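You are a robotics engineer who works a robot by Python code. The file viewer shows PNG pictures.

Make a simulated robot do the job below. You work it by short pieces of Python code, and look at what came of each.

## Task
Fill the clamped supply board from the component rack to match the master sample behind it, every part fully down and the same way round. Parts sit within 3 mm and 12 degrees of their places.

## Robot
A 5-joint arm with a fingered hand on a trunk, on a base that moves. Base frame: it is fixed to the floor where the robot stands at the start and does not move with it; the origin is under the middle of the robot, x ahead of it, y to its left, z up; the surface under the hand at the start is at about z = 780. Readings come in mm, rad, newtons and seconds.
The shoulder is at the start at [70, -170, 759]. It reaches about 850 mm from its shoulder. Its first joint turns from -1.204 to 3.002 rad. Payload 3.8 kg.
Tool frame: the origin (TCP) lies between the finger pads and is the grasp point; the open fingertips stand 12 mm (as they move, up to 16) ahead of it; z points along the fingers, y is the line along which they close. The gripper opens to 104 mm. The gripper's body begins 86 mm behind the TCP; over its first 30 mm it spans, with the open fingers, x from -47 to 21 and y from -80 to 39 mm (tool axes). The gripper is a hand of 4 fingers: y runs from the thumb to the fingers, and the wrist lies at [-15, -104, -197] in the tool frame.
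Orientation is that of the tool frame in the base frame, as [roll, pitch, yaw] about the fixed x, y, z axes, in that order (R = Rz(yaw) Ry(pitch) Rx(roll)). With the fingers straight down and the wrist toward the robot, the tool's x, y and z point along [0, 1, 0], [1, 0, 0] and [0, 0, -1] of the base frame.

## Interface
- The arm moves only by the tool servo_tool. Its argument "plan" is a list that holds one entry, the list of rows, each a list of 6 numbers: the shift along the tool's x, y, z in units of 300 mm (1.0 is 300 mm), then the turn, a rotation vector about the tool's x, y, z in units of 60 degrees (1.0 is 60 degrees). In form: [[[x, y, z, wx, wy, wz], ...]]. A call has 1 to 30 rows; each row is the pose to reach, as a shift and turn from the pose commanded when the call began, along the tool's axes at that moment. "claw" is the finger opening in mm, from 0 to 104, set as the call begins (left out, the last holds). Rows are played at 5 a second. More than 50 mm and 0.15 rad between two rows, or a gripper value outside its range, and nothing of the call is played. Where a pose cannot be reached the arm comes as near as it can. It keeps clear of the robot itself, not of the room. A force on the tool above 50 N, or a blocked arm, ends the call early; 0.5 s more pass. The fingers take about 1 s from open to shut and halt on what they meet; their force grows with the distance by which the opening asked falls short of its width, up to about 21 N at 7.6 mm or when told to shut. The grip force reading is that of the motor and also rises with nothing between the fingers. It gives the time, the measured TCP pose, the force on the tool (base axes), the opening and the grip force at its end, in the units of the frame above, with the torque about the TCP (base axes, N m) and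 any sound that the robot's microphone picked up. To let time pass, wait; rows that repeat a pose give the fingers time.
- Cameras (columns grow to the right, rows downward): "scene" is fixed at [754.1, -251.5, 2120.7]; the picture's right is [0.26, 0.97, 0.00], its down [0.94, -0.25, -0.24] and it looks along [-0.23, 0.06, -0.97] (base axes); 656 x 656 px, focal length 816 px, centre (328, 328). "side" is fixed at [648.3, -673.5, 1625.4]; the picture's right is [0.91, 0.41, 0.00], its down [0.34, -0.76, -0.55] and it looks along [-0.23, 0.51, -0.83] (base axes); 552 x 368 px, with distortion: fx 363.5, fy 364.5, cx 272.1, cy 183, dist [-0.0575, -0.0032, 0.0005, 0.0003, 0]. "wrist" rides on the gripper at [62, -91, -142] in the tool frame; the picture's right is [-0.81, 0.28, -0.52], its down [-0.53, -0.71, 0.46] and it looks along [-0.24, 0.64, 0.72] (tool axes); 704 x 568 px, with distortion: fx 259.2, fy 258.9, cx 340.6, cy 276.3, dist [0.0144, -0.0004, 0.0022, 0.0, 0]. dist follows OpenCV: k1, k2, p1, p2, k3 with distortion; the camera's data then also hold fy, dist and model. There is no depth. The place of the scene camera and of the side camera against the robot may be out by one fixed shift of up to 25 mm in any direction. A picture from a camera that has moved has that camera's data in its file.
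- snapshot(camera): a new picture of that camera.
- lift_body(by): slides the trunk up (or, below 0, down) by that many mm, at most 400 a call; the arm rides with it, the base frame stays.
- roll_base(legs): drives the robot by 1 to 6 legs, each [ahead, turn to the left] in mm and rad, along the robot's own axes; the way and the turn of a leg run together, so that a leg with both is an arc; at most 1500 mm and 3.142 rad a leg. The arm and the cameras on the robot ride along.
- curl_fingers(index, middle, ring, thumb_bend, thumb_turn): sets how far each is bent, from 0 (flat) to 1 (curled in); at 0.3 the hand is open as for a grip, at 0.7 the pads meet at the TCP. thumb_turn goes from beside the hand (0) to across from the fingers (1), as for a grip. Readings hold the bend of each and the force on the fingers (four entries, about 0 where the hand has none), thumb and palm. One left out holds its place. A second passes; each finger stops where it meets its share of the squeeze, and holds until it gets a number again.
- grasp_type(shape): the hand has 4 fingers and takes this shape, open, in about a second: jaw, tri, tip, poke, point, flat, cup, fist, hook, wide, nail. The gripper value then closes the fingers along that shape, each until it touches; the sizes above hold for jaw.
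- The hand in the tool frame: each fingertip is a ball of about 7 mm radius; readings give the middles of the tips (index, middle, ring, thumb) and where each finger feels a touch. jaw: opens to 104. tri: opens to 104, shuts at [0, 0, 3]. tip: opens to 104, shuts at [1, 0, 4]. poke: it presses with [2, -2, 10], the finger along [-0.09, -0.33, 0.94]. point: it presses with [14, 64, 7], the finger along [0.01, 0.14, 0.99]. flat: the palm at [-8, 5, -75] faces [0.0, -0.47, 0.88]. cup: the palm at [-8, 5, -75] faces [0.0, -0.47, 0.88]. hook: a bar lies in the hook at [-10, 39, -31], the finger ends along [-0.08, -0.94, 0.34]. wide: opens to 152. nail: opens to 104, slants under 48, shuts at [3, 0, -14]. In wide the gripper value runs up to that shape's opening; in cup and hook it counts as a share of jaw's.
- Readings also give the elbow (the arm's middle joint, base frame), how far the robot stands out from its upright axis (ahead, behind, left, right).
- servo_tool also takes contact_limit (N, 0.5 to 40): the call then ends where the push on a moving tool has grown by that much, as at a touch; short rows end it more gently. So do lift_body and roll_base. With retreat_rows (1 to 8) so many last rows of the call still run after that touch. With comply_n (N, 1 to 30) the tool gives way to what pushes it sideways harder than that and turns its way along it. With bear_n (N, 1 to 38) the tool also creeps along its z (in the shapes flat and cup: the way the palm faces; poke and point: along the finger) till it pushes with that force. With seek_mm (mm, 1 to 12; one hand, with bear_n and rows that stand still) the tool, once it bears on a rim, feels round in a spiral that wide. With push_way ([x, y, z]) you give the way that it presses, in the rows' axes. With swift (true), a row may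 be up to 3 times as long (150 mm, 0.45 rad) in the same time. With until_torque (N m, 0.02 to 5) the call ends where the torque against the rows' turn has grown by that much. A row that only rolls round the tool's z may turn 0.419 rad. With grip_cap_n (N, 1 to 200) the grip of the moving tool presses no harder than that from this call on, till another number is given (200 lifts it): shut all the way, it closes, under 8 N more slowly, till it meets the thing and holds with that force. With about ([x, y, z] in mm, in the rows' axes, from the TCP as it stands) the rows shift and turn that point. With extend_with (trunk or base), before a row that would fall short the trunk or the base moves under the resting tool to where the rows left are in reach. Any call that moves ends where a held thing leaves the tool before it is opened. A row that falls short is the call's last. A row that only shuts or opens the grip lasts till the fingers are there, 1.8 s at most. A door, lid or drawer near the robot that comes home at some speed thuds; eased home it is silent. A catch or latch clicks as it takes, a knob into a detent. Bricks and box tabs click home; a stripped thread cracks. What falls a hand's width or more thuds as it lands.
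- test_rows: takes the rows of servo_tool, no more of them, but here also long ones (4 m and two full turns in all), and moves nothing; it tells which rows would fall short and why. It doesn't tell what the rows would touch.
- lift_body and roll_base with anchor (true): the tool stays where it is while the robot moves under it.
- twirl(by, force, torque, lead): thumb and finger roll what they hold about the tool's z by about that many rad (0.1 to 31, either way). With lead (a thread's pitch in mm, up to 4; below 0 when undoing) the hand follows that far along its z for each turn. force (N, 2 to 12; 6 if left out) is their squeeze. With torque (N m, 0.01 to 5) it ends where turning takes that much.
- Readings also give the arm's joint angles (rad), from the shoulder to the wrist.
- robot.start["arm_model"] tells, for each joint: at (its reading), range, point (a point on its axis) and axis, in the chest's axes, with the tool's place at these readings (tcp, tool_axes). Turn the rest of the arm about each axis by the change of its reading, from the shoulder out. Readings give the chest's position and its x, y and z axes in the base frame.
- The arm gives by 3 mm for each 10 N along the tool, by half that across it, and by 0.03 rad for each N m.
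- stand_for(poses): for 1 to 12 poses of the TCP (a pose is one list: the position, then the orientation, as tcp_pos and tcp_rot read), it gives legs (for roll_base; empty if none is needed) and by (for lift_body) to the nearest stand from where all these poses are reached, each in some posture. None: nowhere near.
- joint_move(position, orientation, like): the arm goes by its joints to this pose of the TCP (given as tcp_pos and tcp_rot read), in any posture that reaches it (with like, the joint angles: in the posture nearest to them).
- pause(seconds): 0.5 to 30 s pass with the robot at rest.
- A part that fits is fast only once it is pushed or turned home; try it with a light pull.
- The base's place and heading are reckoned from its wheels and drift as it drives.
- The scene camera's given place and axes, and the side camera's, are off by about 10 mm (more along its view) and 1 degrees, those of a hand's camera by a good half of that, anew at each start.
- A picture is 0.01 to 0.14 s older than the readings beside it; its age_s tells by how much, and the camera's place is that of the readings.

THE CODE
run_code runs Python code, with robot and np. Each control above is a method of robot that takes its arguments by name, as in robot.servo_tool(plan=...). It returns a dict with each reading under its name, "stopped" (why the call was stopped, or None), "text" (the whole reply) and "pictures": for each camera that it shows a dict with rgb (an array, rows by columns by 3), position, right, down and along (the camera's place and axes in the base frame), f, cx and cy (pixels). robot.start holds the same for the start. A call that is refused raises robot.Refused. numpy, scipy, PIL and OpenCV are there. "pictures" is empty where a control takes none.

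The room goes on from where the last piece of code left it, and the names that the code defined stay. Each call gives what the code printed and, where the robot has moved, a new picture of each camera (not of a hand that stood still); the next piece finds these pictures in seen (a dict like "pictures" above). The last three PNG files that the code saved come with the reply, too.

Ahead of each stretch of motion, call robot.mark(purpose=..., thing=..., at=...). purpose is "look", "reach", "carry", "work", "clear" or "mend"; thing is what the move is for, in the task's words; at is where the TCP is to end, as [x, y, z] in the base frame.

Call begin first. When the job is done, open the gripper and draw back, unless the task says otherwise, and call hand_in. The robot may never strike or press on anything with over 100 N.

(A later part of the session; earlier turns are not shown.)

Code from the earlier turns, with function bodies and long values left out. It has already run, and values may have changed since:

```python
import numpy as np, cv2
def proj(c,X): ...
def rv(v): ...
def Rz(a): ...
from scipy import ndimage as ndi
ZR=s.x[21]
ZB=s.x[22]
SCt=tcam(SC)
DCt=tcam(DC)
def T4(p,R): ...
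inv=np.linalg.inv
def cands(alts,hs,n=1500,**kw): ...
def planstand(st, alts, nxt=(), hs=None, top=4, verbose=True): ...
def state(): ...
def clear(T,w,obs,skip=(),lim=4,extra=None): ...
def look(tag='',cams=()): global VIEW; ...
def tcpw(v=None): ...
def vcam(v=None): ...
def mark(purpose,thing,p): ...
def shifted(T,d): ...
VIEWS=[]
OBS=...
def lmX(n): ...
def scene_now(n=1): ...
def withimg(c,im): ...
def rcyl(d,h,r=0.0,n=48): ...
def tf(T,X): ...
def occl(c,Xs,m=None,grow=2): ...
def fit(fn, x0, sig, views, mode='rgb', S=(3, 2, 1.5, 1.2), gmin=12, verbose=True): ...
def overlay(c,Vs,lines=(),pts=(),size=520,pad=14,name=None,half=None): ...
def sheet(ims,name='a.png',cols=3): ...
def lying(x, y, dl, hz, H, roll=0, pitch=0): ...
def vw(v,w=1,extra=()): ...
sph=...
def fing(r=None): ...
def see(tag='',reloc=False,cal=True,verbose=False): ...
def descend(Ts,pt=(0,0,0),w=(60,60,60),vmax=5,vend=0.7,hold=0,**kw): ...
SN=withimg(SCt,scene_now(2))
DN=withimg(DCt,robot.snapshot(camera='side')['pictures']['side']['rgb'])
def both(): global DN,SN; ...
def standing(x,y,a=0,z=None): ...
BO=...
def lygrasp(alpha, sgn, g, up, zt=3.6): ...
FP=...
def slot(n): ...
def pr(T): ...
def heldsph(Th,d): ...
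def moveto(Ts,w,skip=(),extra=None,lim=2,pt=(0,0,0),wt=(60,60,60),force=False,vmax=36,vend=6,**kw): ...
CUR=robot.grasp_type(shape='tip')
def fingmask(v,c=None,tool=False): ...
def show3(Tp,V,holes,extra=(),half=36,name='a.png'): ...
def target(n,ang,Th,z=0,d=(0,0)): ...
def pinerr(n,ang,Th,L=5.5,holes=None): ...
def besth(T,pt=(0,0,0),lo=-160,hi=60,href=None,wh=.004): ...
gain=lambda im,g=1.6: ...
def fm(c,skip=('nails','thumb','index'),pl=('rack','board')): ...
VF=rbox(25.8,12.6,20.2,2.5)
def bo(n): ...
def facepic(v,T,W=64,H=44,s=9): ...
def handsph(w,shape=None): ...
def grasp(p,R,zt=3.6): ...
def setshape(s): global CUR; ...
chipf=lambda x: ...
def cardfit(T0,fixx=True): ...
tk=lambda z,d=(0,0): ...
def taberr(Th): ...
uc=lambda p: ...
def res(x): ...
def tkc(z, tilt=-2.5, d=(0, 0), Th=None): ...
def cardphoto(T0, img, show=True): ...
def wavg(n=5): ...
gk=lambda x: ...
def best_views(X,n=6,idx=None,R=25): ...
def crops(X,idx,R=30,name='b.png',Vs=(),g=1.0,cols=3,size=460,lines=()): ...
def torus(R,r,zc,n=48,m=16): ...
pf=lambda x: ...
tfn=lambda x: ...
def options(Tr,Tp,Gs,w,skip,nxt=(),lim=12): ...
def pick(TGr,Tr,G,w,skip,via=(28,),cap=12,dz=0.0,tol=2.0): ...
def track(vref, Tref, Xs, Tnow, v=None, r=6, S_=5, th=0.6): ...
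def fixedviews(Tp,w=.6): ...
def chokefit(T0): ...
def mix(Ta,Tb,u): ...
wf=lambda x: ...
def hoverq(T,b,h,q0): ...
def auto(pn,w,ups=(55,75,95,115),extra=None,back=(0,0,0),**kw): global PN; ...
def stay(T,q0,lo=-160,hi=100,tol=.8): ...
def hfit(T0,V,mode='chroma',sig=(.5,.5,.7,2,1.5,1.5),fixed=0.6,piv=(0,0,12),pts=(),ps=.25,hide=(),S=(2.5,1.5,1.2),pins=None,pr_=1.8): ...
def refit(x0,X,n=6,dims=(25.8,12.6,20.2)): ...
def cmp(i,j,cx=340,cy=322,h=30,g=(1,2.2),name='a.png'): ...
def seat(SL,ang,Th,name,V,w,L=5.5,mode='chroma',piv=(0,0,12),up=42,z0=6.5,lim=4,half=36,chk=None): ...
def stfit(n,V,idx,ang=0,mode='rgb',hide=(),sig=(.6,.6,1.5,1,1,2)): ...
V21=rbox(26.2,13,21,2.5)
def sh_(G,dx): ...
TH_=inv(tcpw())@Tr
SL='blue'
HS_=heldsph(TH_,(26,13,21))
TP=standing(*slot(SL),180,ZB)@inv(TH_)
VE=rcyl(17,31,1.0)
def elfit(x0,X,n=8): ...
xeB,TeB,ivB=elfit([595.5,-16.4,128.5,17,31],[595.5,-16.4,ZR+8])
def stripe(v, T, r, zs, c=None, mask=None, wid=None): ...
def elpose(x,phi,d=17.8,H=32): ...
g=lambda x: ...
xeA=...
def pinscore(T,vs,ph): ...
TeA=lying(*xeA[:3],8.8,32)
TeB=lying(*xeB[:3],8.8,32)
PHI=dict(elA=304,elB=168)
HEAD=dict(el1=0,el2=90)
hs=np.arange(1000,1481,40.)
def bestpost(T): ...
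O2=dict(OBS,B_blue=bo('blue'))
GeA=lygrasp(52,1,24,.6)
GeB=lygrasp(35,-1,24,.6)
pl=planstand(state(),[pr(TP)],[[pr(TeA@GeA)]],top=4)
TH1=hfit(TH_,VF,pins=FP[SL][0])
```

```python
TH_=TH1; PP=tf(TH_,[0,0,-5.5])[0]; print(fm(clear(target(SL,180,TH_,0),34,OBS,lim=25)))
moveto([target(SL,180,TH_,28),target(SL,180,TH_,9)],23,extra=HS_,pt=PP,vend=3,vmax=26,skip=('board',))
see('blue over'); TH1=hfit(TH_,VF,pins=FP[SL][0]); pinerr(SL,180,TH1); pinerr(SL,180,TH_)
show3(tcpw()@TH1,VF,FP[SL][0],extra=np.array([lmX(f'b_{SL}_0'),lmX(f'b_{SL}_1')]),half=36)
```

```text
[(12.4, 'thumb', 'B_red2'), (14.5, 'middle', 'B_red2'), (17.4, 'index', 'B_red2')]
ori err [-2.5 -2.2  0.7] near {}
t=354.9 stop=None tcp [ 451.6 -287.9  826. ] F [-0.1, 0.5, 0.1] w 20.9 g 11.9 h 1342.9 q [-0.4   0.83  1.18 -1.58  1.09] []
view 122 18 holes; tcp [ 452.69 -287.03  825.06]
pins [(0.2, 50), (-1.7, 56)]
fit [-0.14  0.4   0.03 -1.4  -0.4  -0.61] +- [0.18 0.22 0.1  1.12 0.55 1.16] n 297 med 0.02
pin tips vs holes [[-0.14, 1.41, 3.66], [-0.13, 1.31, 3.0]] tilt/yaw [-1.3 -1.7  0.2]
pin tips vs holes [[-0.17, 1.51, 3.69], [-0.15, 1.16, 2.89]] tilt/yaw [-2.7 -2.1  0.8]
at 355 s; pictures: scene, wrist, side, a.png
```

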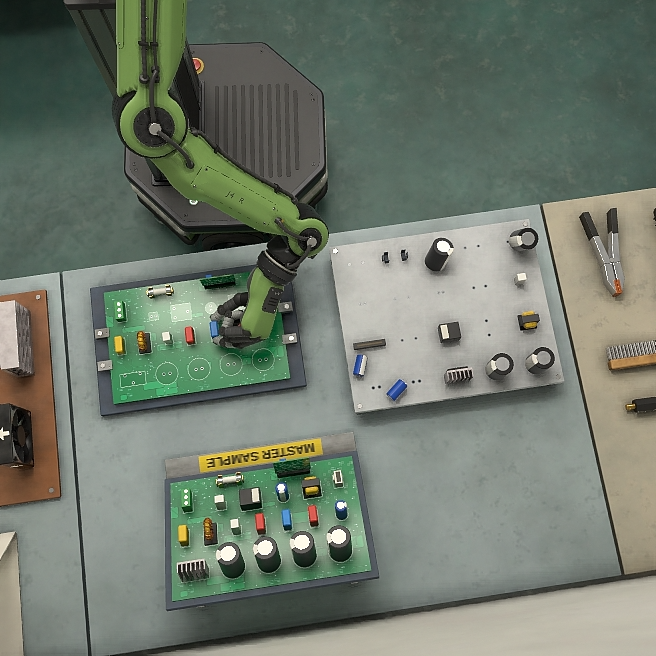

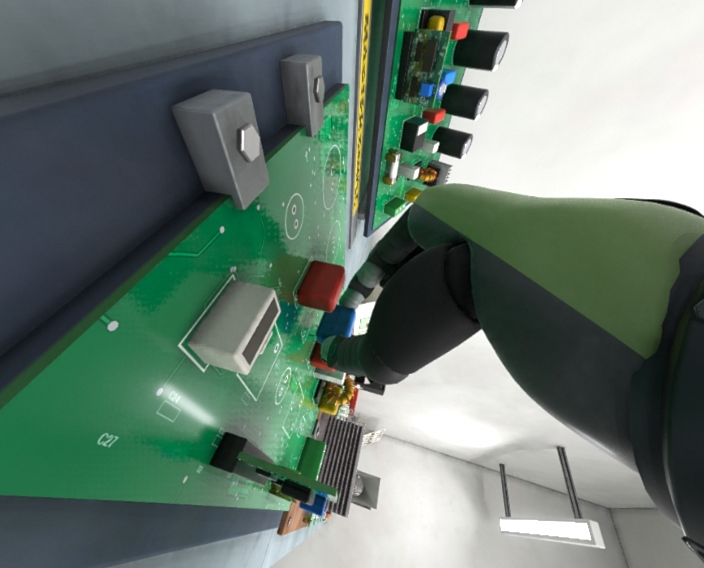

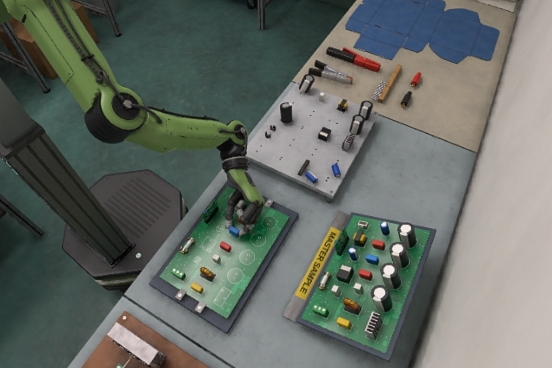

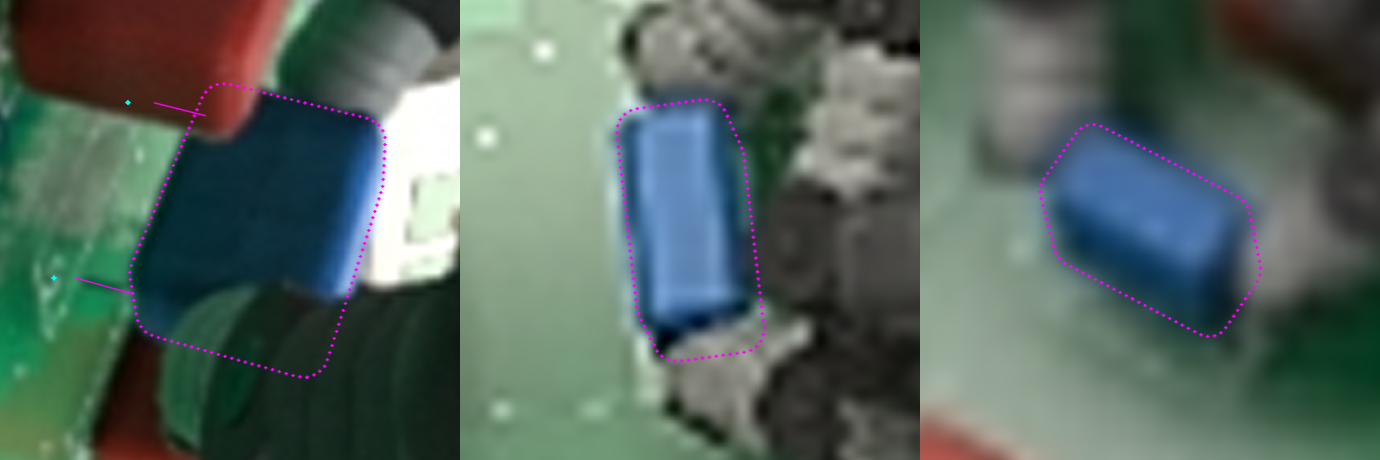

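```python
TH_=mix(TH_,TH1,.6); PP=tf(TH_,[0,0,-5.5])[0]
descend([target(SL,180,TH_,7.0)],pt=PP,w=(60,40,90),vmax=2,vend=1); see('blue low'); e=pinerr(SL,180,TH_)
assert np.abs(e[:,:2]).max()<1.0
seat(SL,180,TH_,'blue film capacitor',VF,34,z0=6.0)
```

```text
goal err [ 0.  0. -0.] deg [-1.2 -2.4  0.2] q [-0.4   0.83  1.18 -1.58  1.11]
t=355.6 stop=None tcp [ 451.9 -289.1  822.7] F [0.0, -0.6, 0.4] w 20.9 g 11.7 h 1342.9 q [-0.4   0.83  1.18 -1.58  1.11] []
  ff [11.3, 0.0, 0.0, 0.0, 11.4, 0.0] tips [1.6, 17.8, 3.7] [2.2, -20.1, 3.1] touch [[1.7, 13.8, 4.4], None, None, [0.8, -13.6, 3.1]] meanF None
view 123 18 holes; tcp [ 452.67 -288.25  823.78]
pin tips vs holes [[0.0, 0.3, 2.48], [0.02, 0.31, 1.51]] tilt/yaw [-1.3 -2.5 -0.1]
t=358.3 stop=stopped in row 11: the force on the tool changed by as much as was asked; the commanded pose now lies on the row's line, as far along as the tool got tcp [ 453.1 -290.2  815.7] F [-0.2, -0.7, 2.1] w 20.9 g 12.3 h 1343.6 q [-0.39  0.83  1.16 -1.55  1.1 ] [('stopped in row 11', "the force on the tool changed by as much as was asked; the commanded pose now lies on the row's line, as far along as the tool got")]
  ff [11.3, 0.0, 0.0, 0.1, 11.7, 0.0] tips [0.6, 16.7, 4.1] [-0.1, -19.5, 3.0] touch [[0.9, 12.2, 4.0], None, None, [-0.2, -14.2, 3.0]] meanF None
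view 124 15 holes; tcp [ 453.35 -288.97  816.37]
fit [-0.11  0.23  0.78 -2.01 -1.53  0.17] +- [0.21 0.23 0.1  1.16 0.66 1.23] n 284 med 0.03
pin tips vs holes [[0.06, 0.2, 0.85], [0.06, 0.01, 0.77]] tilt/yaw [ 1.4 -0.2  0.5]
t=360.3 stop=None tcp [ 453.  -289.1  857.4] F [0.4, 0.3, 0.0] w 34.2 g 0.0 h 1343.6 q [-0.48  0.89  1.31 -1.69  1.13] []
view 125 33 holes; tcp [ 453.38 -288.56  857.95]
fit [ 0.23 -0.23  0.63 -0.36 -0.91  4.03] +- [0.17 0.3  0.09 0.99 0.46 1.07] n 334 med 0.03
at 360 s; pictures: scene, wrist, side, a.png
```

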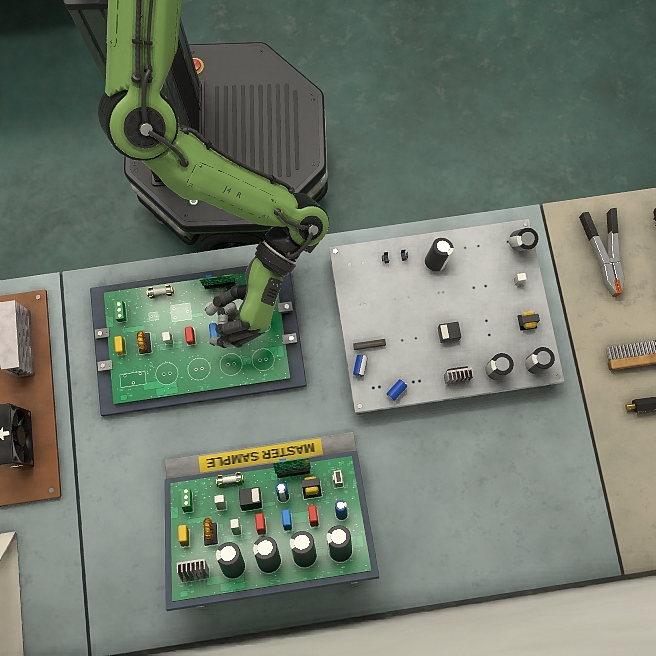

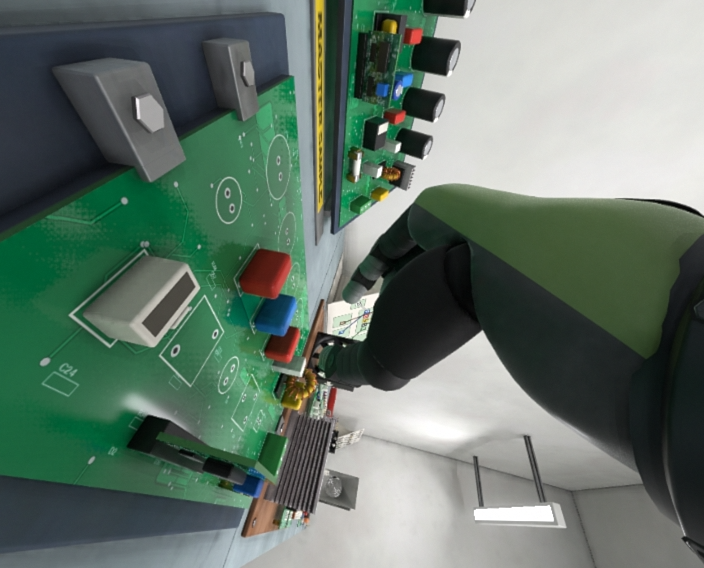

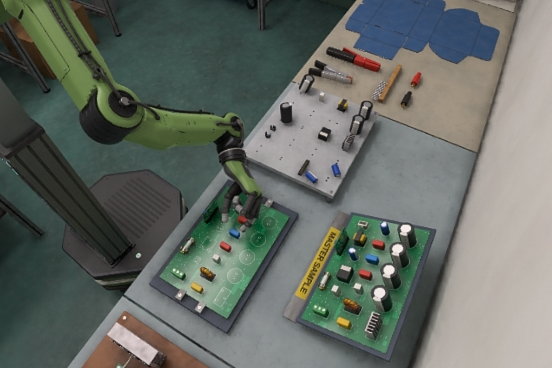

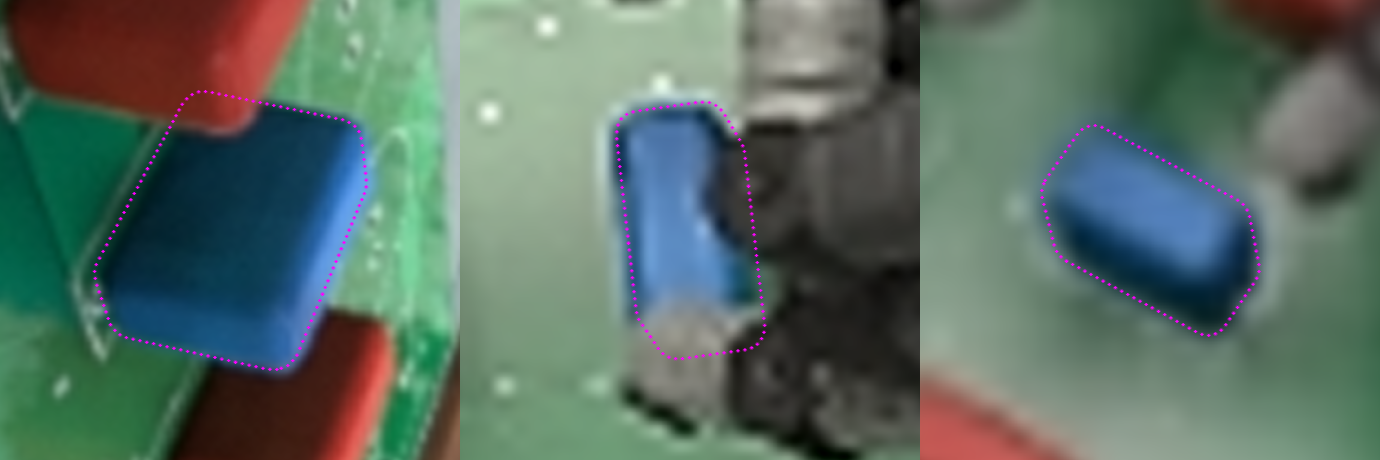

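```python
stfit('blue',V21,[125]); 
TqA=standing(*slot('el1'),HEAD['el1']-PHI['elA'],ZB)
op=options(TeA,TqA,[(a,lygrasp(a,1,24,.6)) for a in(46,50,54)],27,('elA',),[[pr(TeB@GeB)]],lim=14)
for c,lab,G,p in op[:2]: print(lab,p['st'][:2].round(),np.degrees(p['st'][2]).round()); planstand(p['st'],[pr(TqA@G)],[[pr(TeB@GeB)]],top=3)
```

```text
blue fit [-0.49  0.64 -0.04 -1.17 -0.21 -0.9 ] +- [0.28 0.39 0.15 0.84 0.51 0.99] n 298 med 0.04
46 c=13.38 leg -0,-8 h 1264 [-0.35  1.08  1.5  -0.73  0.46] [(7.0, 'thumb', 'rsock'), (12.5, 'index', 'rsock')] [(6.1, 'ring', 'B_blue'), (11.1, 'index', 'B_blue'), (12.2, 'middle', 'B_blue')]
50 c=15.64 leg -163,12 h 1264 [-0.33  1.11  1.2  -0.76  0.6 ] [(6.5, 'thumb', 'rsock'), (10.9, 'index', 'rsock')] [(9.0, 'ring', 'B_blue'), (11.7, 'index', 'B_blue')]
54 c=17.99 leg -249,36 h 1304 [-0.73  1.11  0.97 -0.75  1.12] [(6.0, 'thumb', 'rsock'), (9.0, 'index', 'rsock')] [(11.9, 'ring', 'B_blue'), (12.3, 'index', 'B_blue')]
46 [-194. -274.] 75.0
c=11.27 alt0 leg -0,-12.6 base -194,-274,63 h 1224 q [-0.85  1.33  0.94  1.15  1.91] k 4.5 kz 3.1 e 0.00 detour 49
c=11.33 alt0 leg -57,3.6 base -207,-330,79 h 1264 q [-0.79  1.1   0.59  1.29  1.89] k 4.3 kz 2.7 e 0.00 detour 0
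c=11.48 alt0 leg -95,-4.3 base -222,-365,71 h 1224 q [-0.78  1.3   0.88  1.1   2.  ] k 4.5 kz 2.9 e 0.00 detour 20
50 [-196. -436.] 95.0
c=12.52 alt0 leg 26,-13.1 base -195,-410,82 h 1304 q [-0.78  1.08  0.8   1.    1.87] k 4.3 kz 3.1 e 0.00 detour 123
c=13.01 alt0 leg -35,-17.7 base -198,-471,78 h 1264 q [-0.77  1.26  1.06  0.78  1.99] k 4.8 kz 3.5 e 0.00 detour 235
c=13.75 alt0 leg 123,-30.3 base -175,-316,65 h 1264 q [-0.87  1.29  1.1   0.92  1.85] k 4.7 kz 3.6 e 0.00 detour 287
at 360 s; pictures: none, as the robot has not moved
```

```python
_,lab,GeA,pn=op[0]; TGr=TeA@GeA
mark('reach','blue electrolytic capacitor',TGr[:3,3]); auto(pn,27,ups=(45,60,80,100),claw=27); print(CUR['fingertips'])
crops([547.5,-68.2,ZR+8],(VIEW['i'],),R=32,Vs=[tf(TeA,VE)])
```

```text
rows 13 dh -80 arm path ({}, (111, 'rack')) min sv 0.17 drive ({}, (189, 'capD'), -194) end [538. -64. 883.] []
t=363.3 stop=None tcp [501.6  37.2 965.3] F [0.1, 0.7, 0.7] w 24.0 g 0.1 h 1343.6 q [-0.46  1.25  1.63 -0.86  0.63] []
t=364.4 stop=None tcp [538.7 -63.7 964.4] F [-0.1, 0.9, -0.3] w 24.0 g 0.1 h 1344.0 q [-0.46  1.24  1.63 -0.86  0.62] []
base [-194.2 -275.4] 75.54
t=365.9 stop=None tcp [537.6 -64.2 883.9] F [-0.5, -0.5, -0.4] w 24.0 g 0.0 h 1264.4 q [-0.46  1.24  1.63 -0.86  0.62] []
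relocate score 7.5/9 shift [-1.5   3.75] deg 0.0
view 126 10 holes; tcp [539.99 -67.5  884.35]
stand [-193. -278.] 75.6 planned [-194. -274.] 75.4
residual [-0.  0. -0.]
[[0.1, 21.3, 4.1], [-9.2, -3.9, -47.2], [-25.4, -7.3, -54.6], [0.3, -21.6, 3.0]]
at 366 s; pictures: scene, wrist, side, b.png
```

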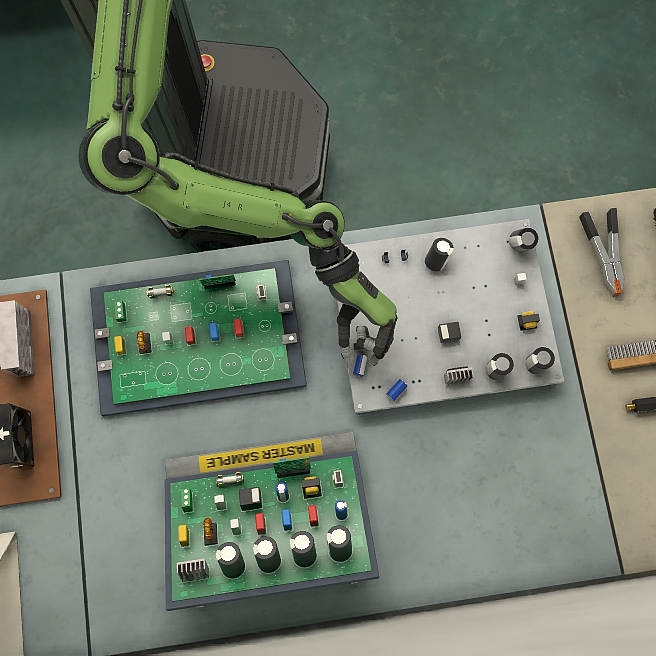

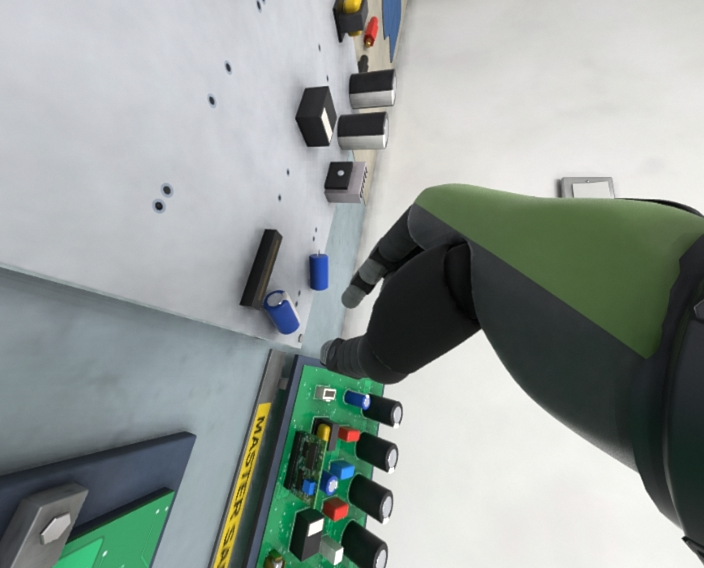

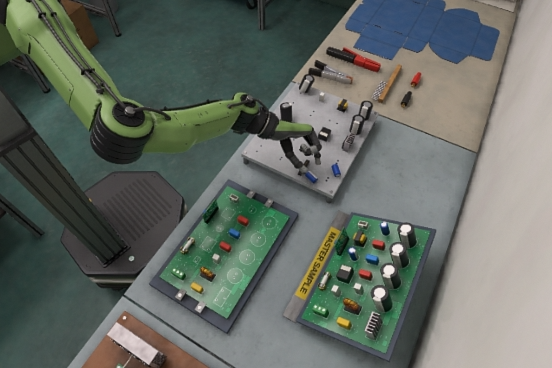

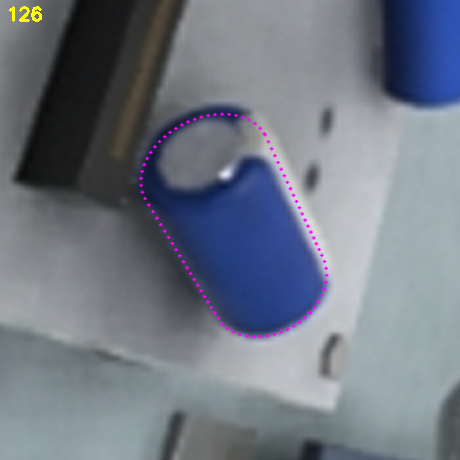

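```python
g=lambda x:lying(x[0],x[1],x[2],x[3]/2,x[4])
xeA=fit(lambda x:[tf(g(x),rcyl(x[3],x[4],1.0))],[547.65,-67.43,-20.9,17.8,32.2],[2,2,4,1,1],[vw(VIEWS[i]) for i in [126,119,120,96,79]],mode='rgb')
VE=rcyl(17.7,32,1.0); TeA=lying(*xeA[:3],8.9,32); GeA=lygrasp(46,1,24,.4); TGr=TeA@GeA
moveto([shifted(TGr,[0,0,18])],27,pt=(0,0,3.6),skip=('elA',),vend=3,vmax=20); see('elA hover')
pick(TGr,TeA,GeA,27,('elA',),via=(11,),dz=0)
crops([547.5,-68.2,ZR+8],(VIEW['i']-1,VIEW['i']),R=28,Vs=[tf(TeA,VE)],size=600)
```

```text
fit [547.8  -67.3  -20.95  17.25  32.46] +- [0.06 0.05 0.2  0.05 0.13] n 492 med 0.05
ori err [ 0.5 -0.9  0.1] near {}
t=367.4 stop=None tcp [537.2 -64.2 857.1] F [-0.2, -0.5, -1.1] w 24.0 g 0.1 h 1264.4 q [-0.39  1.15  1.56 -0.77  0.53] []
view 127 10 holes; tcp [538.07 -63.16 856.83]
near {}
goal err [-0. -0. -0.] deg [ 0.  -0.1  0. ] q [-0.34  1.08  1.5  -0.74  0.44]
t=369.2 stop=None tcp [539.2 -63.1 837. ] F [0.1, -0.1, 0.5] w 24.0 g 0.1 h 1264.4 q [-0.34  1.07  1.5  -0.74  0.44] []
  ff [0.1, 0.0, 0.0, 0.0, 0.0, 0.0] tips [0.1, 21.3, 4.1] [0.3, -21.6, 3.0] touch None meanF None
view 128 6 holes; tcp [537.77 -63.21 837.47]
grasp off [0.23 0.85 0.24] [ 0.  -0.  -0.1]
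t=370.5 stop=None tcp [538.9 -63.  837. ] F [-0.1, 0.3, 0.7] w 14.6 g 5.5 h 1264.4 q [-0.34  1.07  1.5  -0.74  0.44] []
  ff [5.1, 0.1, 0.0, 0.0, 5.1, 0.0] tips [1.6, 12.1, 3.8] [-0.3, -16.2, 3.2] touch [[-0.5, 6.8, 2.9], None, None, [-0.9, -11.2, 1.6]] meanF [0.04, -0.11, 0.32]
view 129 6 holes; tcp [537.77 -63.1  837.38]
tips [[543.6, -52.4, 7.1], [534.3, -79.1, 8.8]]
at 370 s; pictures: scene, wrist, side, b.png
```

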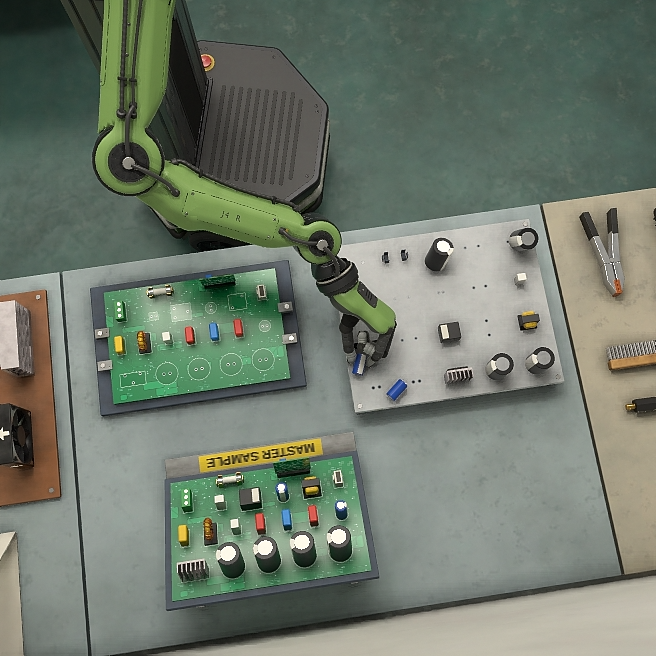

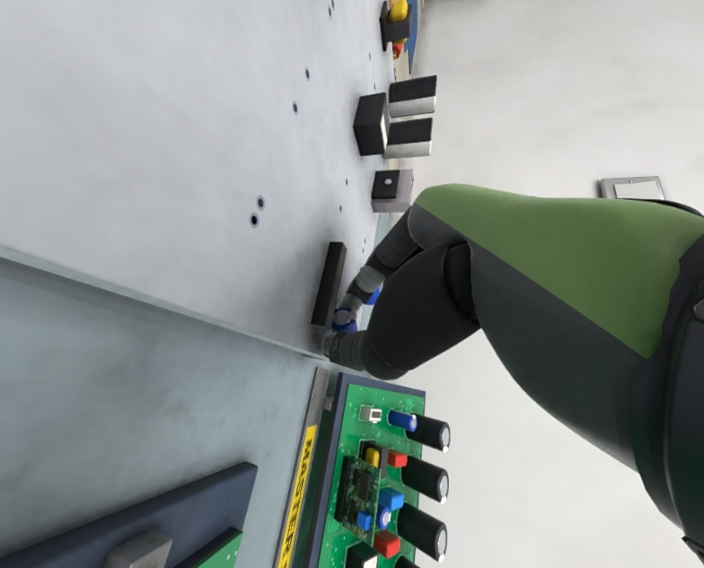

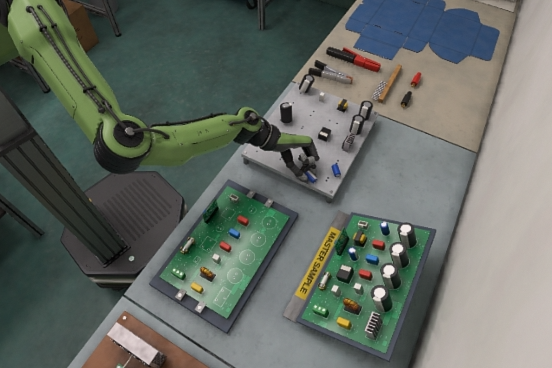

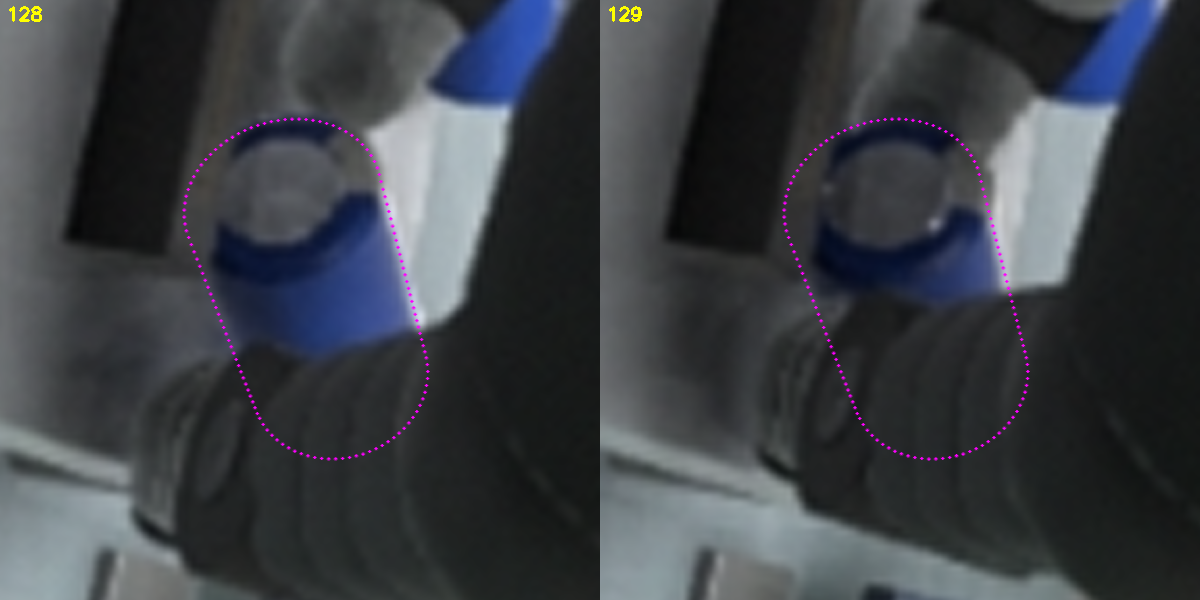

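```python
src='''
def disc(d,z,n=48): a=np.linspace(0,2*np.pi,n,endpoint=False); return np.c_[d/2*np.cos(a),d/2*np.sin(a),np.full(n,z)]
def topstripe(T,r0,r1,z,v=None,img=None,show=None):
    # brightness round the top's rim, in the red channel
    v=v or VIEW; c=vcam(v); im=(c['rgb'] if img is None else img).astype(float); ph=np.radians(np.arange(360.)); p=0
    for r in np.linspace(r0,r1,4):
        u=proj(c,tf(T,np.c_[r*np.cos(ph),r*np.sin(ph),np.full(360,z)])); p=p+ndi.map_coordinates(im[...,0],[u[:,1],u[:,0]],order=3)/4
    return p
def stripeat(p,guess,half=29):
    d=np.roll(p,-3)-np.roll(p,3); gs=np.arange(int(guess)-30,int(guess)+31); a=gs[np.argmax(d[(gs-half)%360])]; b=gs[np.argmin(d[(gs+half)%360])]
    return float(a%360),float(b%360),round(d[(a-half)%360]),round(-d[(b+half)%360])
'''
exec(src); open('lib7.py','a').write(src)
dfn=lambda x:[tf(TeA@T4([x[0],x[1],0],np.eye(3)),disc(x[2],32.1))]
for i in(127,128,129):
    x=fit(dfn,[0,0,12],[2,2,1],[(vcam(VIEWS[i]),None,1)],mode='chroma',gmin=6); T_=TeA@T4([x[0],x[1],0],np.eye(3)); print(i,stripeat(topstripe(T_,7,8.2,32,VIEWS[i]),304))
Tr=T_; crops(tf(Tr,[0,0,32])[0],(128,129),R=14,Vs=dfn(x)+[tf(Tr,VE)],size=500,g=2)
```

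```text
fit [ 1.42  0.52 13.88] +- [0.18 0.18 0.24] n 142 med 0.04
127 (297.0, 280.0, 50, 4)
fit [ 0.09 -0.08 11.25] +- [0.2  0.22 0.29] n 133 med 0.0
128 (306.0, 307.0, 43, 29)
fit [ 1.27 -0.83 13.52] +- [0.18 0.21 0.27] n 142 med 0.03
129 (285.0, 286.0, 38, 16)
at 370 s; pictures: b.png
```

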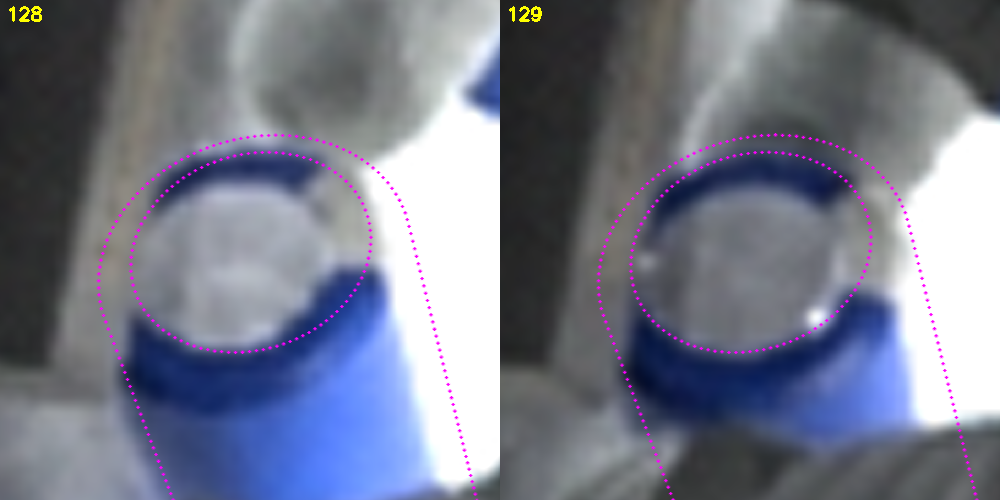

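```python
Tr=TeA@T4([-.4,-.4,0],Rz(np.radians(293))); TH_=inv(tcpw())@Tr; SL='el1'; OBS.pop('elA'); HS_=heldsph(TH_,(18,18,32))
TP=standing(*slot(SL),0,ZB)@inv(TH_); print(fm(clear(TP,24,OBS,lim=14)),np.degrees(np.arctan2(TP[1,1],TP[0,1])))
pl=planstand(state(),[pr(TP)],[[pr(TeB@GeB)]],top=6)
```

```text
[(5.0, 'ring', 'B_blue'), (12.5, 'middle', 'B_blue')] 66.93348691895575
c=11.76 alt0 leg -0,3.4 base -193,-277,79 h 1224 q [-0.89  1.14  0.5   1.54  1.78] k 4.5 kz 2.5 e 0.70 detour 2
c=11.87 alt0 leg -52,-7.8 base -209,-326,68 h 1184 q [-0.86  1.42  0.86  1.29  1.92] k 4.4 kz 2.7 e 0.00 detour 44
c=12.18 alt0 leg -146,-4.5 base -235,-417,71 h 1144 q [-0.77  1.5   0.88  1.23  2.08] k 4.5 kz 2.4 e 0.00 detour 31
c=12.61 alt0 leg -54,-14.3 base -213,-327,61 h 1144 q [-0.82  1.56  0.99  1.24  2.  ] k 4.5 kz 2.6 e 0.00 detour 100
c=12.73 alt0 leg -222,-4.2 base -256,-490,71 h 1064 q [-0.68  1.66  0.88  1.22  2.26] k 4.5 kz 1.7 e 0.00 detour 82
c=12.76 alt0 leg -176,-5.8 base -246,-445,70 h 1104 q [-0.72  1.59  0.91  1.22  2.17] k 4.5 kz 2.1 e 0.00 detour 76
at 370 s; pictures: none, as the robot has not moved
```

```python
mark('carry','blue electrolytic capacitor',TP[:3,3]); auto(pl[1],15,ups=(55,70,90,110),extra=HS_,back=(0,0,45)); fing(); both()
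Tp=tcpw()@TH_; sheet([overlay(vcam(),[tf(Tp,VE),tf(Tp,disc(11.5,32))],half=30,size=460),overlay(SN,[tf(Tp,VE)],half=15,size=460),overlay(DN,[tf(Tp,VE)],half=12,size=460)])
```

```text
rows 19 dh -80 arm path ({}, (147, 'rack')) min sv 0.16 drive ({}, (192, 'neighbour'), -193) end [ 410. -297.  882.] []
t=374.7 stop=None tcp [ 416.3 -167.3  960.3] F [-0.2, -0.1, -0.3] w 14.0 g 5.9 h 1265.5 q [-0.83  1.48  0.77  1.52  2.  ] []
t=376.3 stop=None tcp [ 409.9 -296.3  961.2] F [-0.4, -0.6, -0.7] w 14.0 g 5.0 h 1265.3 q [-0.83  1.48  0.77  1.52  2.  ] []
base [-210.6 -323.7] 67.52
t=377.8 stop=None tcp [ 409.4 -297.5  883.4] F [0.0, -0.1, -0.9] w 14.0 g 5.3 h 1186.1 q [-0.83  1.48  0.76  1.52  2.  ] []
relocate score 8.6/12 shift [0.5 3. ] deg 0.5
view 130 30 holes; tcp [ 409.05 -299.55  883.06]
stand [-210. -325.] 67.2 planned [-209. -326.] 67.8
residual [-0.2 -0.6 -0.5]
  ff [4.9, 0.0, 0.1, 0.0, 4.8, 0.0] tips [1.3, 10.5, 4.3] [-0.2, -17.5, 3.2] touch [[0.2, 7.4, 3.1], None, None, [-0.5, -10.9, 1.7]] meanF None
at 378 s; pictures: scene, wrist, side, a.png
```

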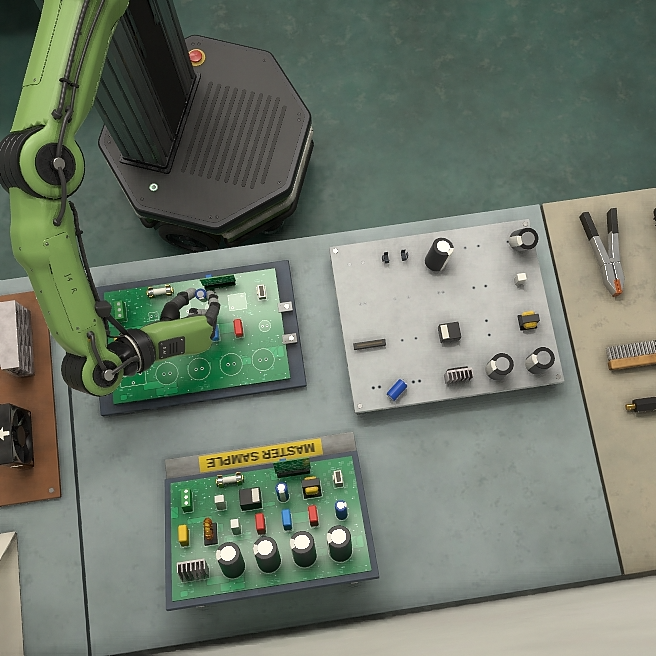

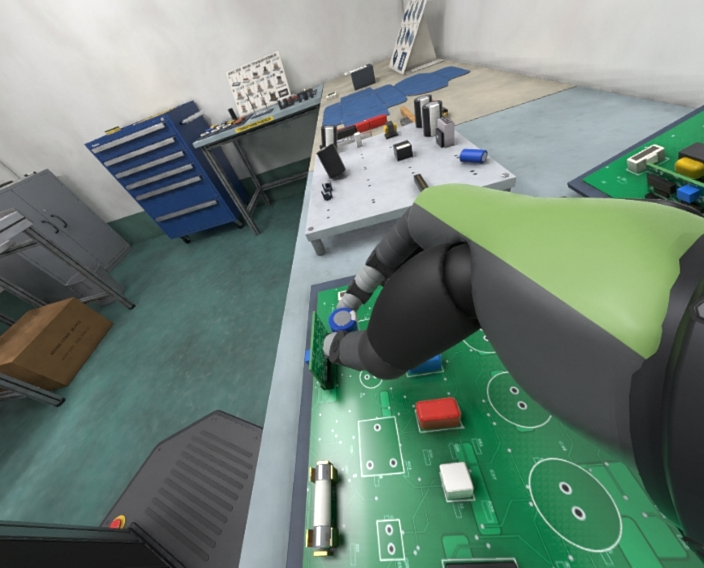

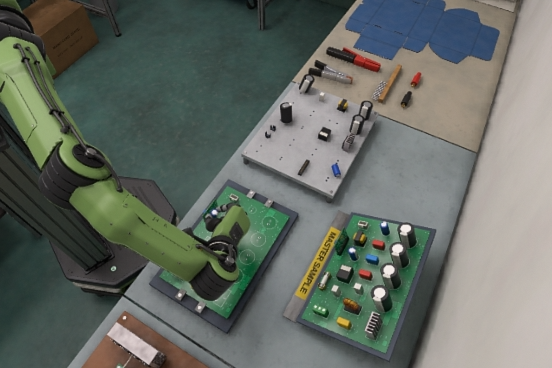

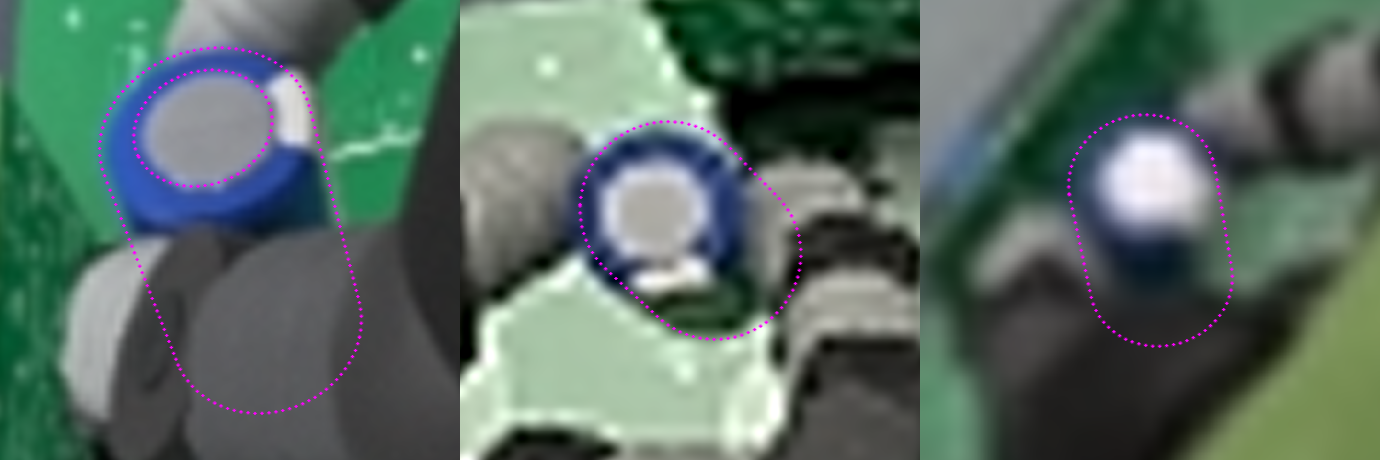

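```python
src='''
def avgfixed(n=6):
    global SN,DN
    SN=withimg(SCt,scene_now(n)); DN=withimg(DCt,np.mean([robot.snapshot(camera='side')['pictures']['side']['rgb'] for _ in range(n)],0).astype(np.uint8))
def elshow(Th,img=None,V=None,H=32,dd=11.5,hw=24,hs=13,hd=11,g=1.6):
    V=VE if V is None else V; Tp=tcpw()@Th; r=np.abs(V[:,0]).max(); L=[tf(Tp,[[r*.66*np.cos(a),r*.66*np.sin(a),H],[r*1.04*np.cos(a),r*1.04*np.sin(a),H]]) for a in np.radians([-29,29])]
    c=vcam(); c=withimg(c,gain(c['rgb'] if img is None else img,g)); ims=[]
    for c_,h_,X in((c,hw,tf(Tp,[0,0,H*.7])[0]),(withimg(SN,gain(SN['rgb'],1.2)),hs,tf(Tp,[0,0,H/2])[0]),(withimg(DN,gain(DN['rgb'],1.6)),hd,tf(Tp,[0,0,H/2])[0])):
        ims.append(overlay(c_,[tf(Tp,V),tf(Tp,disc(dd,H))],lines=L,half=h_,size=560))
    sheet(ims)
'''
exec(src); open('lib7.py','a').write(src)
avgfixed(); wi=wavg(); Tw=tcpw(); Pe=T4([0,0,24],np.eye(3))
g=lambda x,T0=TH_:T0@Pe@T4(x[:3],rv(np.radians([x[3],x[4],0])))@inv(Pe)
cw=withimg(vcam(),wi); none=lambda c:np.zeros(c['rgb'].shape[:2],np.uint8)
x=fit(lambda x:[tf(Tw@g(x),disc(x[5],32.1))],[0,0,0,0,0,11.5],[1,1,1,0,0,1],[(cw,none(cw),1),(SN,none(SN),.7),(DN,none(DN),.5)],mode='rgb',S=(1.5,1,.8))
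T1=g(x); print(stripeat(topstripe(Tw@T1,7,8.2,32,img=wi),0)); elshow(T1,wi,dd=x[5])
```

```text
fit [ 0.7  -0.88  0.59  0.    0.   11.16] +- [0.07 0.22 0.3  0.   0.   0.1 ] n 204 med 0.03
(2.0, 3.0, 97, 87)
at 378 s; pictures: a.png
```

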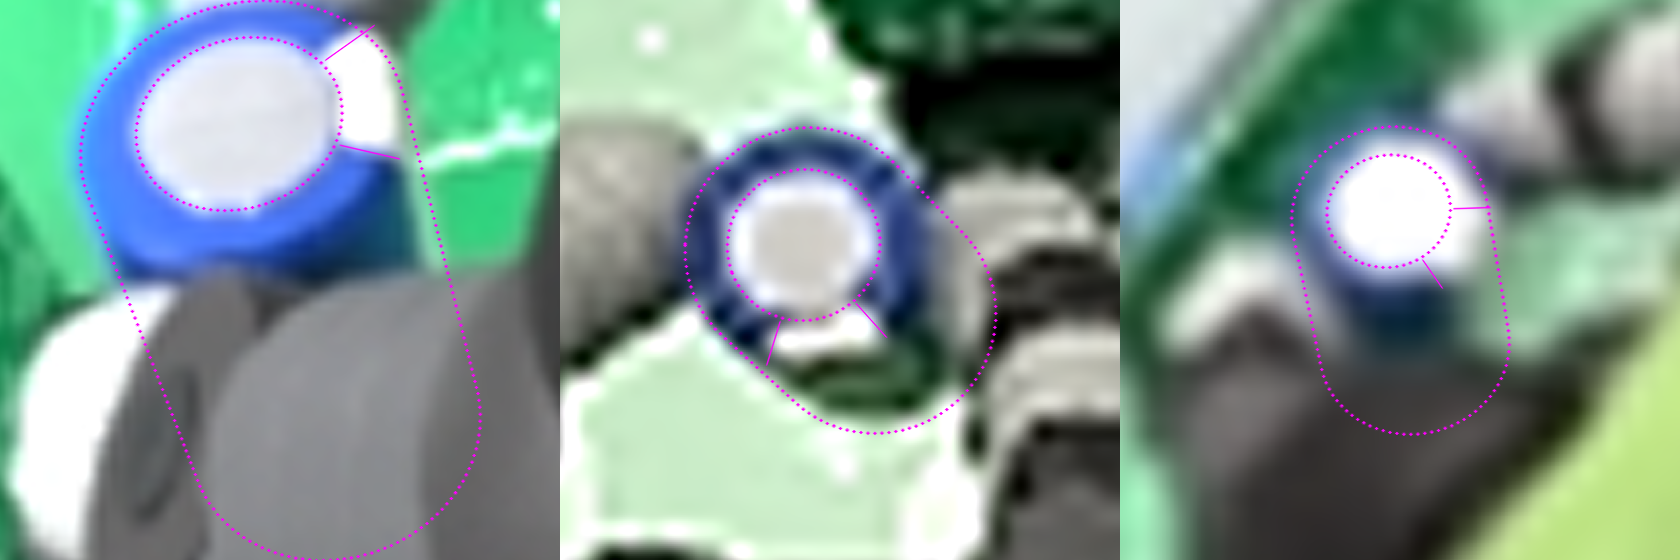

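```python
src='''
def elfit2(T0,H=32,d=17.6,dd=11.2,piv=24,sig=(1,1,1,2.5,2.5),mask=None,wf=(.8,.5),show=True,V=None,**kw):
    avgfixed(); wi=wavg(); Tw=tcpw(); Pe=T4([0,0,piv],np.eye(3)); cw=withimg(vcam(),wi); g=lambda x:T0@Pe@T4(x[:3],rv(np.radians([x[3],x[4],0])))@inv(Pe)
    tp=VIEW['tips']; hs=handsph(tp[0,1]-tp[3,1]-14); Xs=[tf(Tw,s_[:3]+[0,(tp[0,1]+tp[3,1])/2,0]+(s_[3]+.3)*sph[::3]) for k in('index','thumb','middle','ring','palm') for s_ in hs[k][::2]]; vs=[(cw,fingmask(VIEW),1)]
    for c,w in zip((SN,DN),wf):
        d0=np.linalg.norm(tf(Tw@T0,[0,0,H*.6])[0]-c['position']); vs.append((c,occl(c,[X for X in Xs if np.linalg.norm(X.mean(0)-c['position'])<d0],grow=0),w))
    x0=np.array([0,0,0,0,0,d,dd]); x=x0.copy(); fr=np.arange(7)
    # the disc gives a point in each picture; the body gives the outline
    pts=[]
    for c,m,w in vs:
        y=fit(lambda y:[tf(Tw@T0@T4([y[0],y[1],0],np.eye(3)),disc(y[2],H+.1))],[0,0,dd],[2,2,1],[(c,m if c is cw else np.zeros(m.shape,np.uint8),1)],S=(1.5,1,.8),verbose=False)
        pts.append((c,proj(c,tf(Tw@T0,[y[0],y[1],H+.1]))[0],.12 if c is cw else .15))
    ex=lambda x:np.repeat(np.concatenate([(proj(c,tf(Tw@g(x),[0,0,H+.1]))[0]-u)/s for c,u,s in pts])/3,9)
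    x=fit(lambda x:[tf(Tw@g(x),rcyl(x[5],H,1.0))],[0,0,0,0,0,d],[*sig,.5],vs,S=(1.5,1.2,1),extra=ex); T=g(x)
    a=stripeat(topstripe(Tw@T,d*.40,d*.46,H,img=wi),0,**kw); print('stripe',a); an=((a[0]+180)%360-180,(a[1]+180)%360-180); T=T@T4([0,0,0],Rz(np.radians(np.mean(an)))) if abs(an[0]-an[1])<8 else T
    if show: elshow(T,wi,V=rcyl(x[5],H,1.0),H=H,dd=dd,hw=int(24*d/17.6),hs=int(13*d/17.6),hd=int(11*d/17.6))
    return T
'''
exec(src); open('lib7.py','a').write(src)
T2=elfit2(T1); print('pin point shift vs pick pose',tf(inv(TH_)@T2,[0,0,-5]).round(2)); print(tf(inv(T2),[t for t in CUR['touch'] if t]).round(1))
```

```text
fit [-0.22 -0.1   0.16 -0.05  1.51 17.6 ] +- [0.07 0.17 0.22 0.73 0.55 0.14] n 321 med 0.01
stripe (3.0, 4.0, 99, 91)
pin point shift vs pick pose [[-0.29 -1.01 -4.24]]
[[ 2.6  8.6 24.1]
 [-4.3 -8.4 24.4]]
at 378 s; pictures: a.png
```

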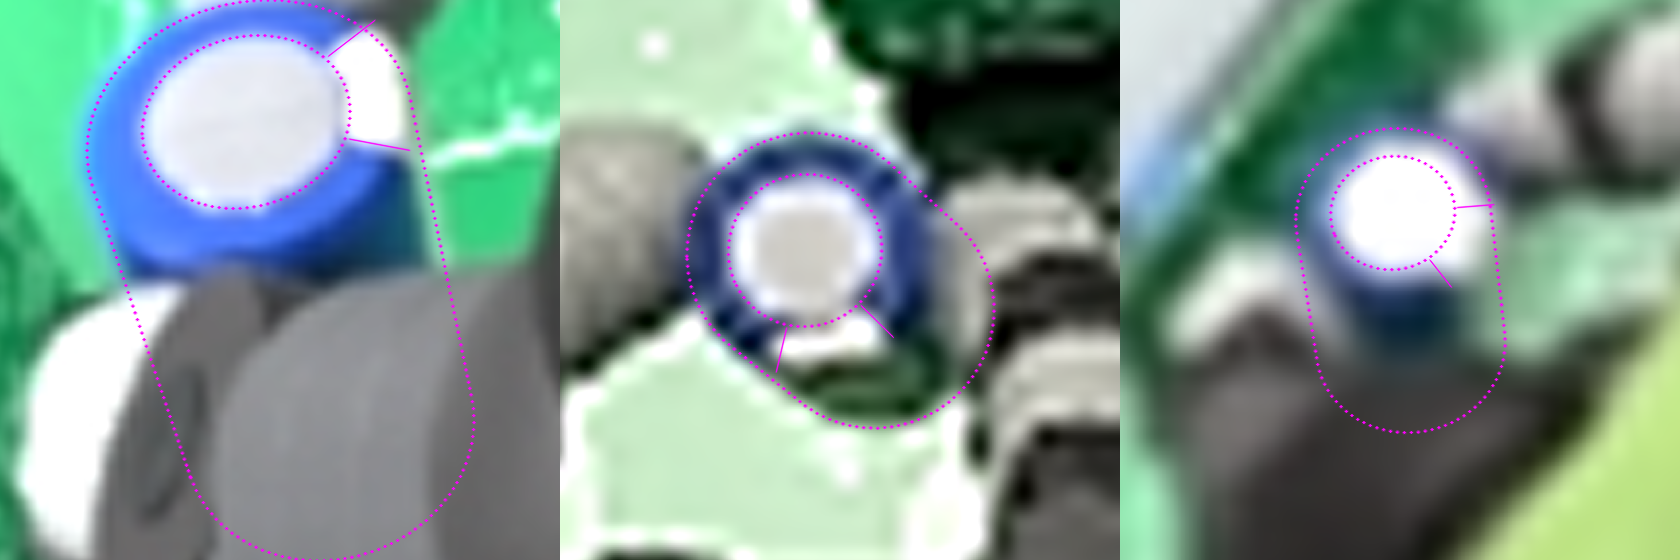

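```python
TH_=T2; PP=tf(TH_,[0,0,-5])[0]; HS_=heldsph(TH_,(18,18,32)); print(fm(clear(target(SL,0,TH_,0),24,OBS,lim=14))); besth(target(SL,0,TH_,0),pt=PP,lo=-40,hi=40,href=state()[3],wh=.02)
moveto([target(SL,0,TH_,32),target(SL,0,TH_,8.5)],15,extra=HS_,pt=PP,vend=3,vmax=24,skip=('board',),wt=(60,60,40))
see('elA over'); T2=elfit2(TH_); pinerr(SL,0,T2,L=5); pinerr(SL,0,TH_,L=5)
```

```text
[(5.5, 'ring', 'B_blue'), (12.6, 'middle', 'B_blue')]
trunk 16.0 residual [-0.  -0.1 -0.1] q [-0.84  1.38  0.91  1.2   1.91]
ori err [0.7 1.9 3.3] near {}
t=379.6 stop=None tcp [ 410.1 -296.6  831.8] F [1.3, -0.2, 0.5] w 14.0 g 5.4 h 1183.8 q [-0.85  1.42  0.85  1.32  1.93] []
view 131 24 holes; tcp [ 410.09 -296.92  833.2 ]
fit [-0.04  0.18 -0.14  0.7   0.19 17.78] +- [0.09 0.21 0.25 0.95 0.75 0.16] n 321 med 0.01
stripe (0.0, 0.0, 96, 89)
pin tips vs holes [[-0.87, 0.26, 1.39], [-0.85, -0.21, 1.68]] tilt/yaw [1.4 2.3 3.5]
pin tips vs holes [[-0.7, -0.26, 1.53], [-0.68, -0.73, 1.8]] tilt/yaw [0.8 2.  3.6]
at 380 s; pictures: scene, wrist, side, a.png
```

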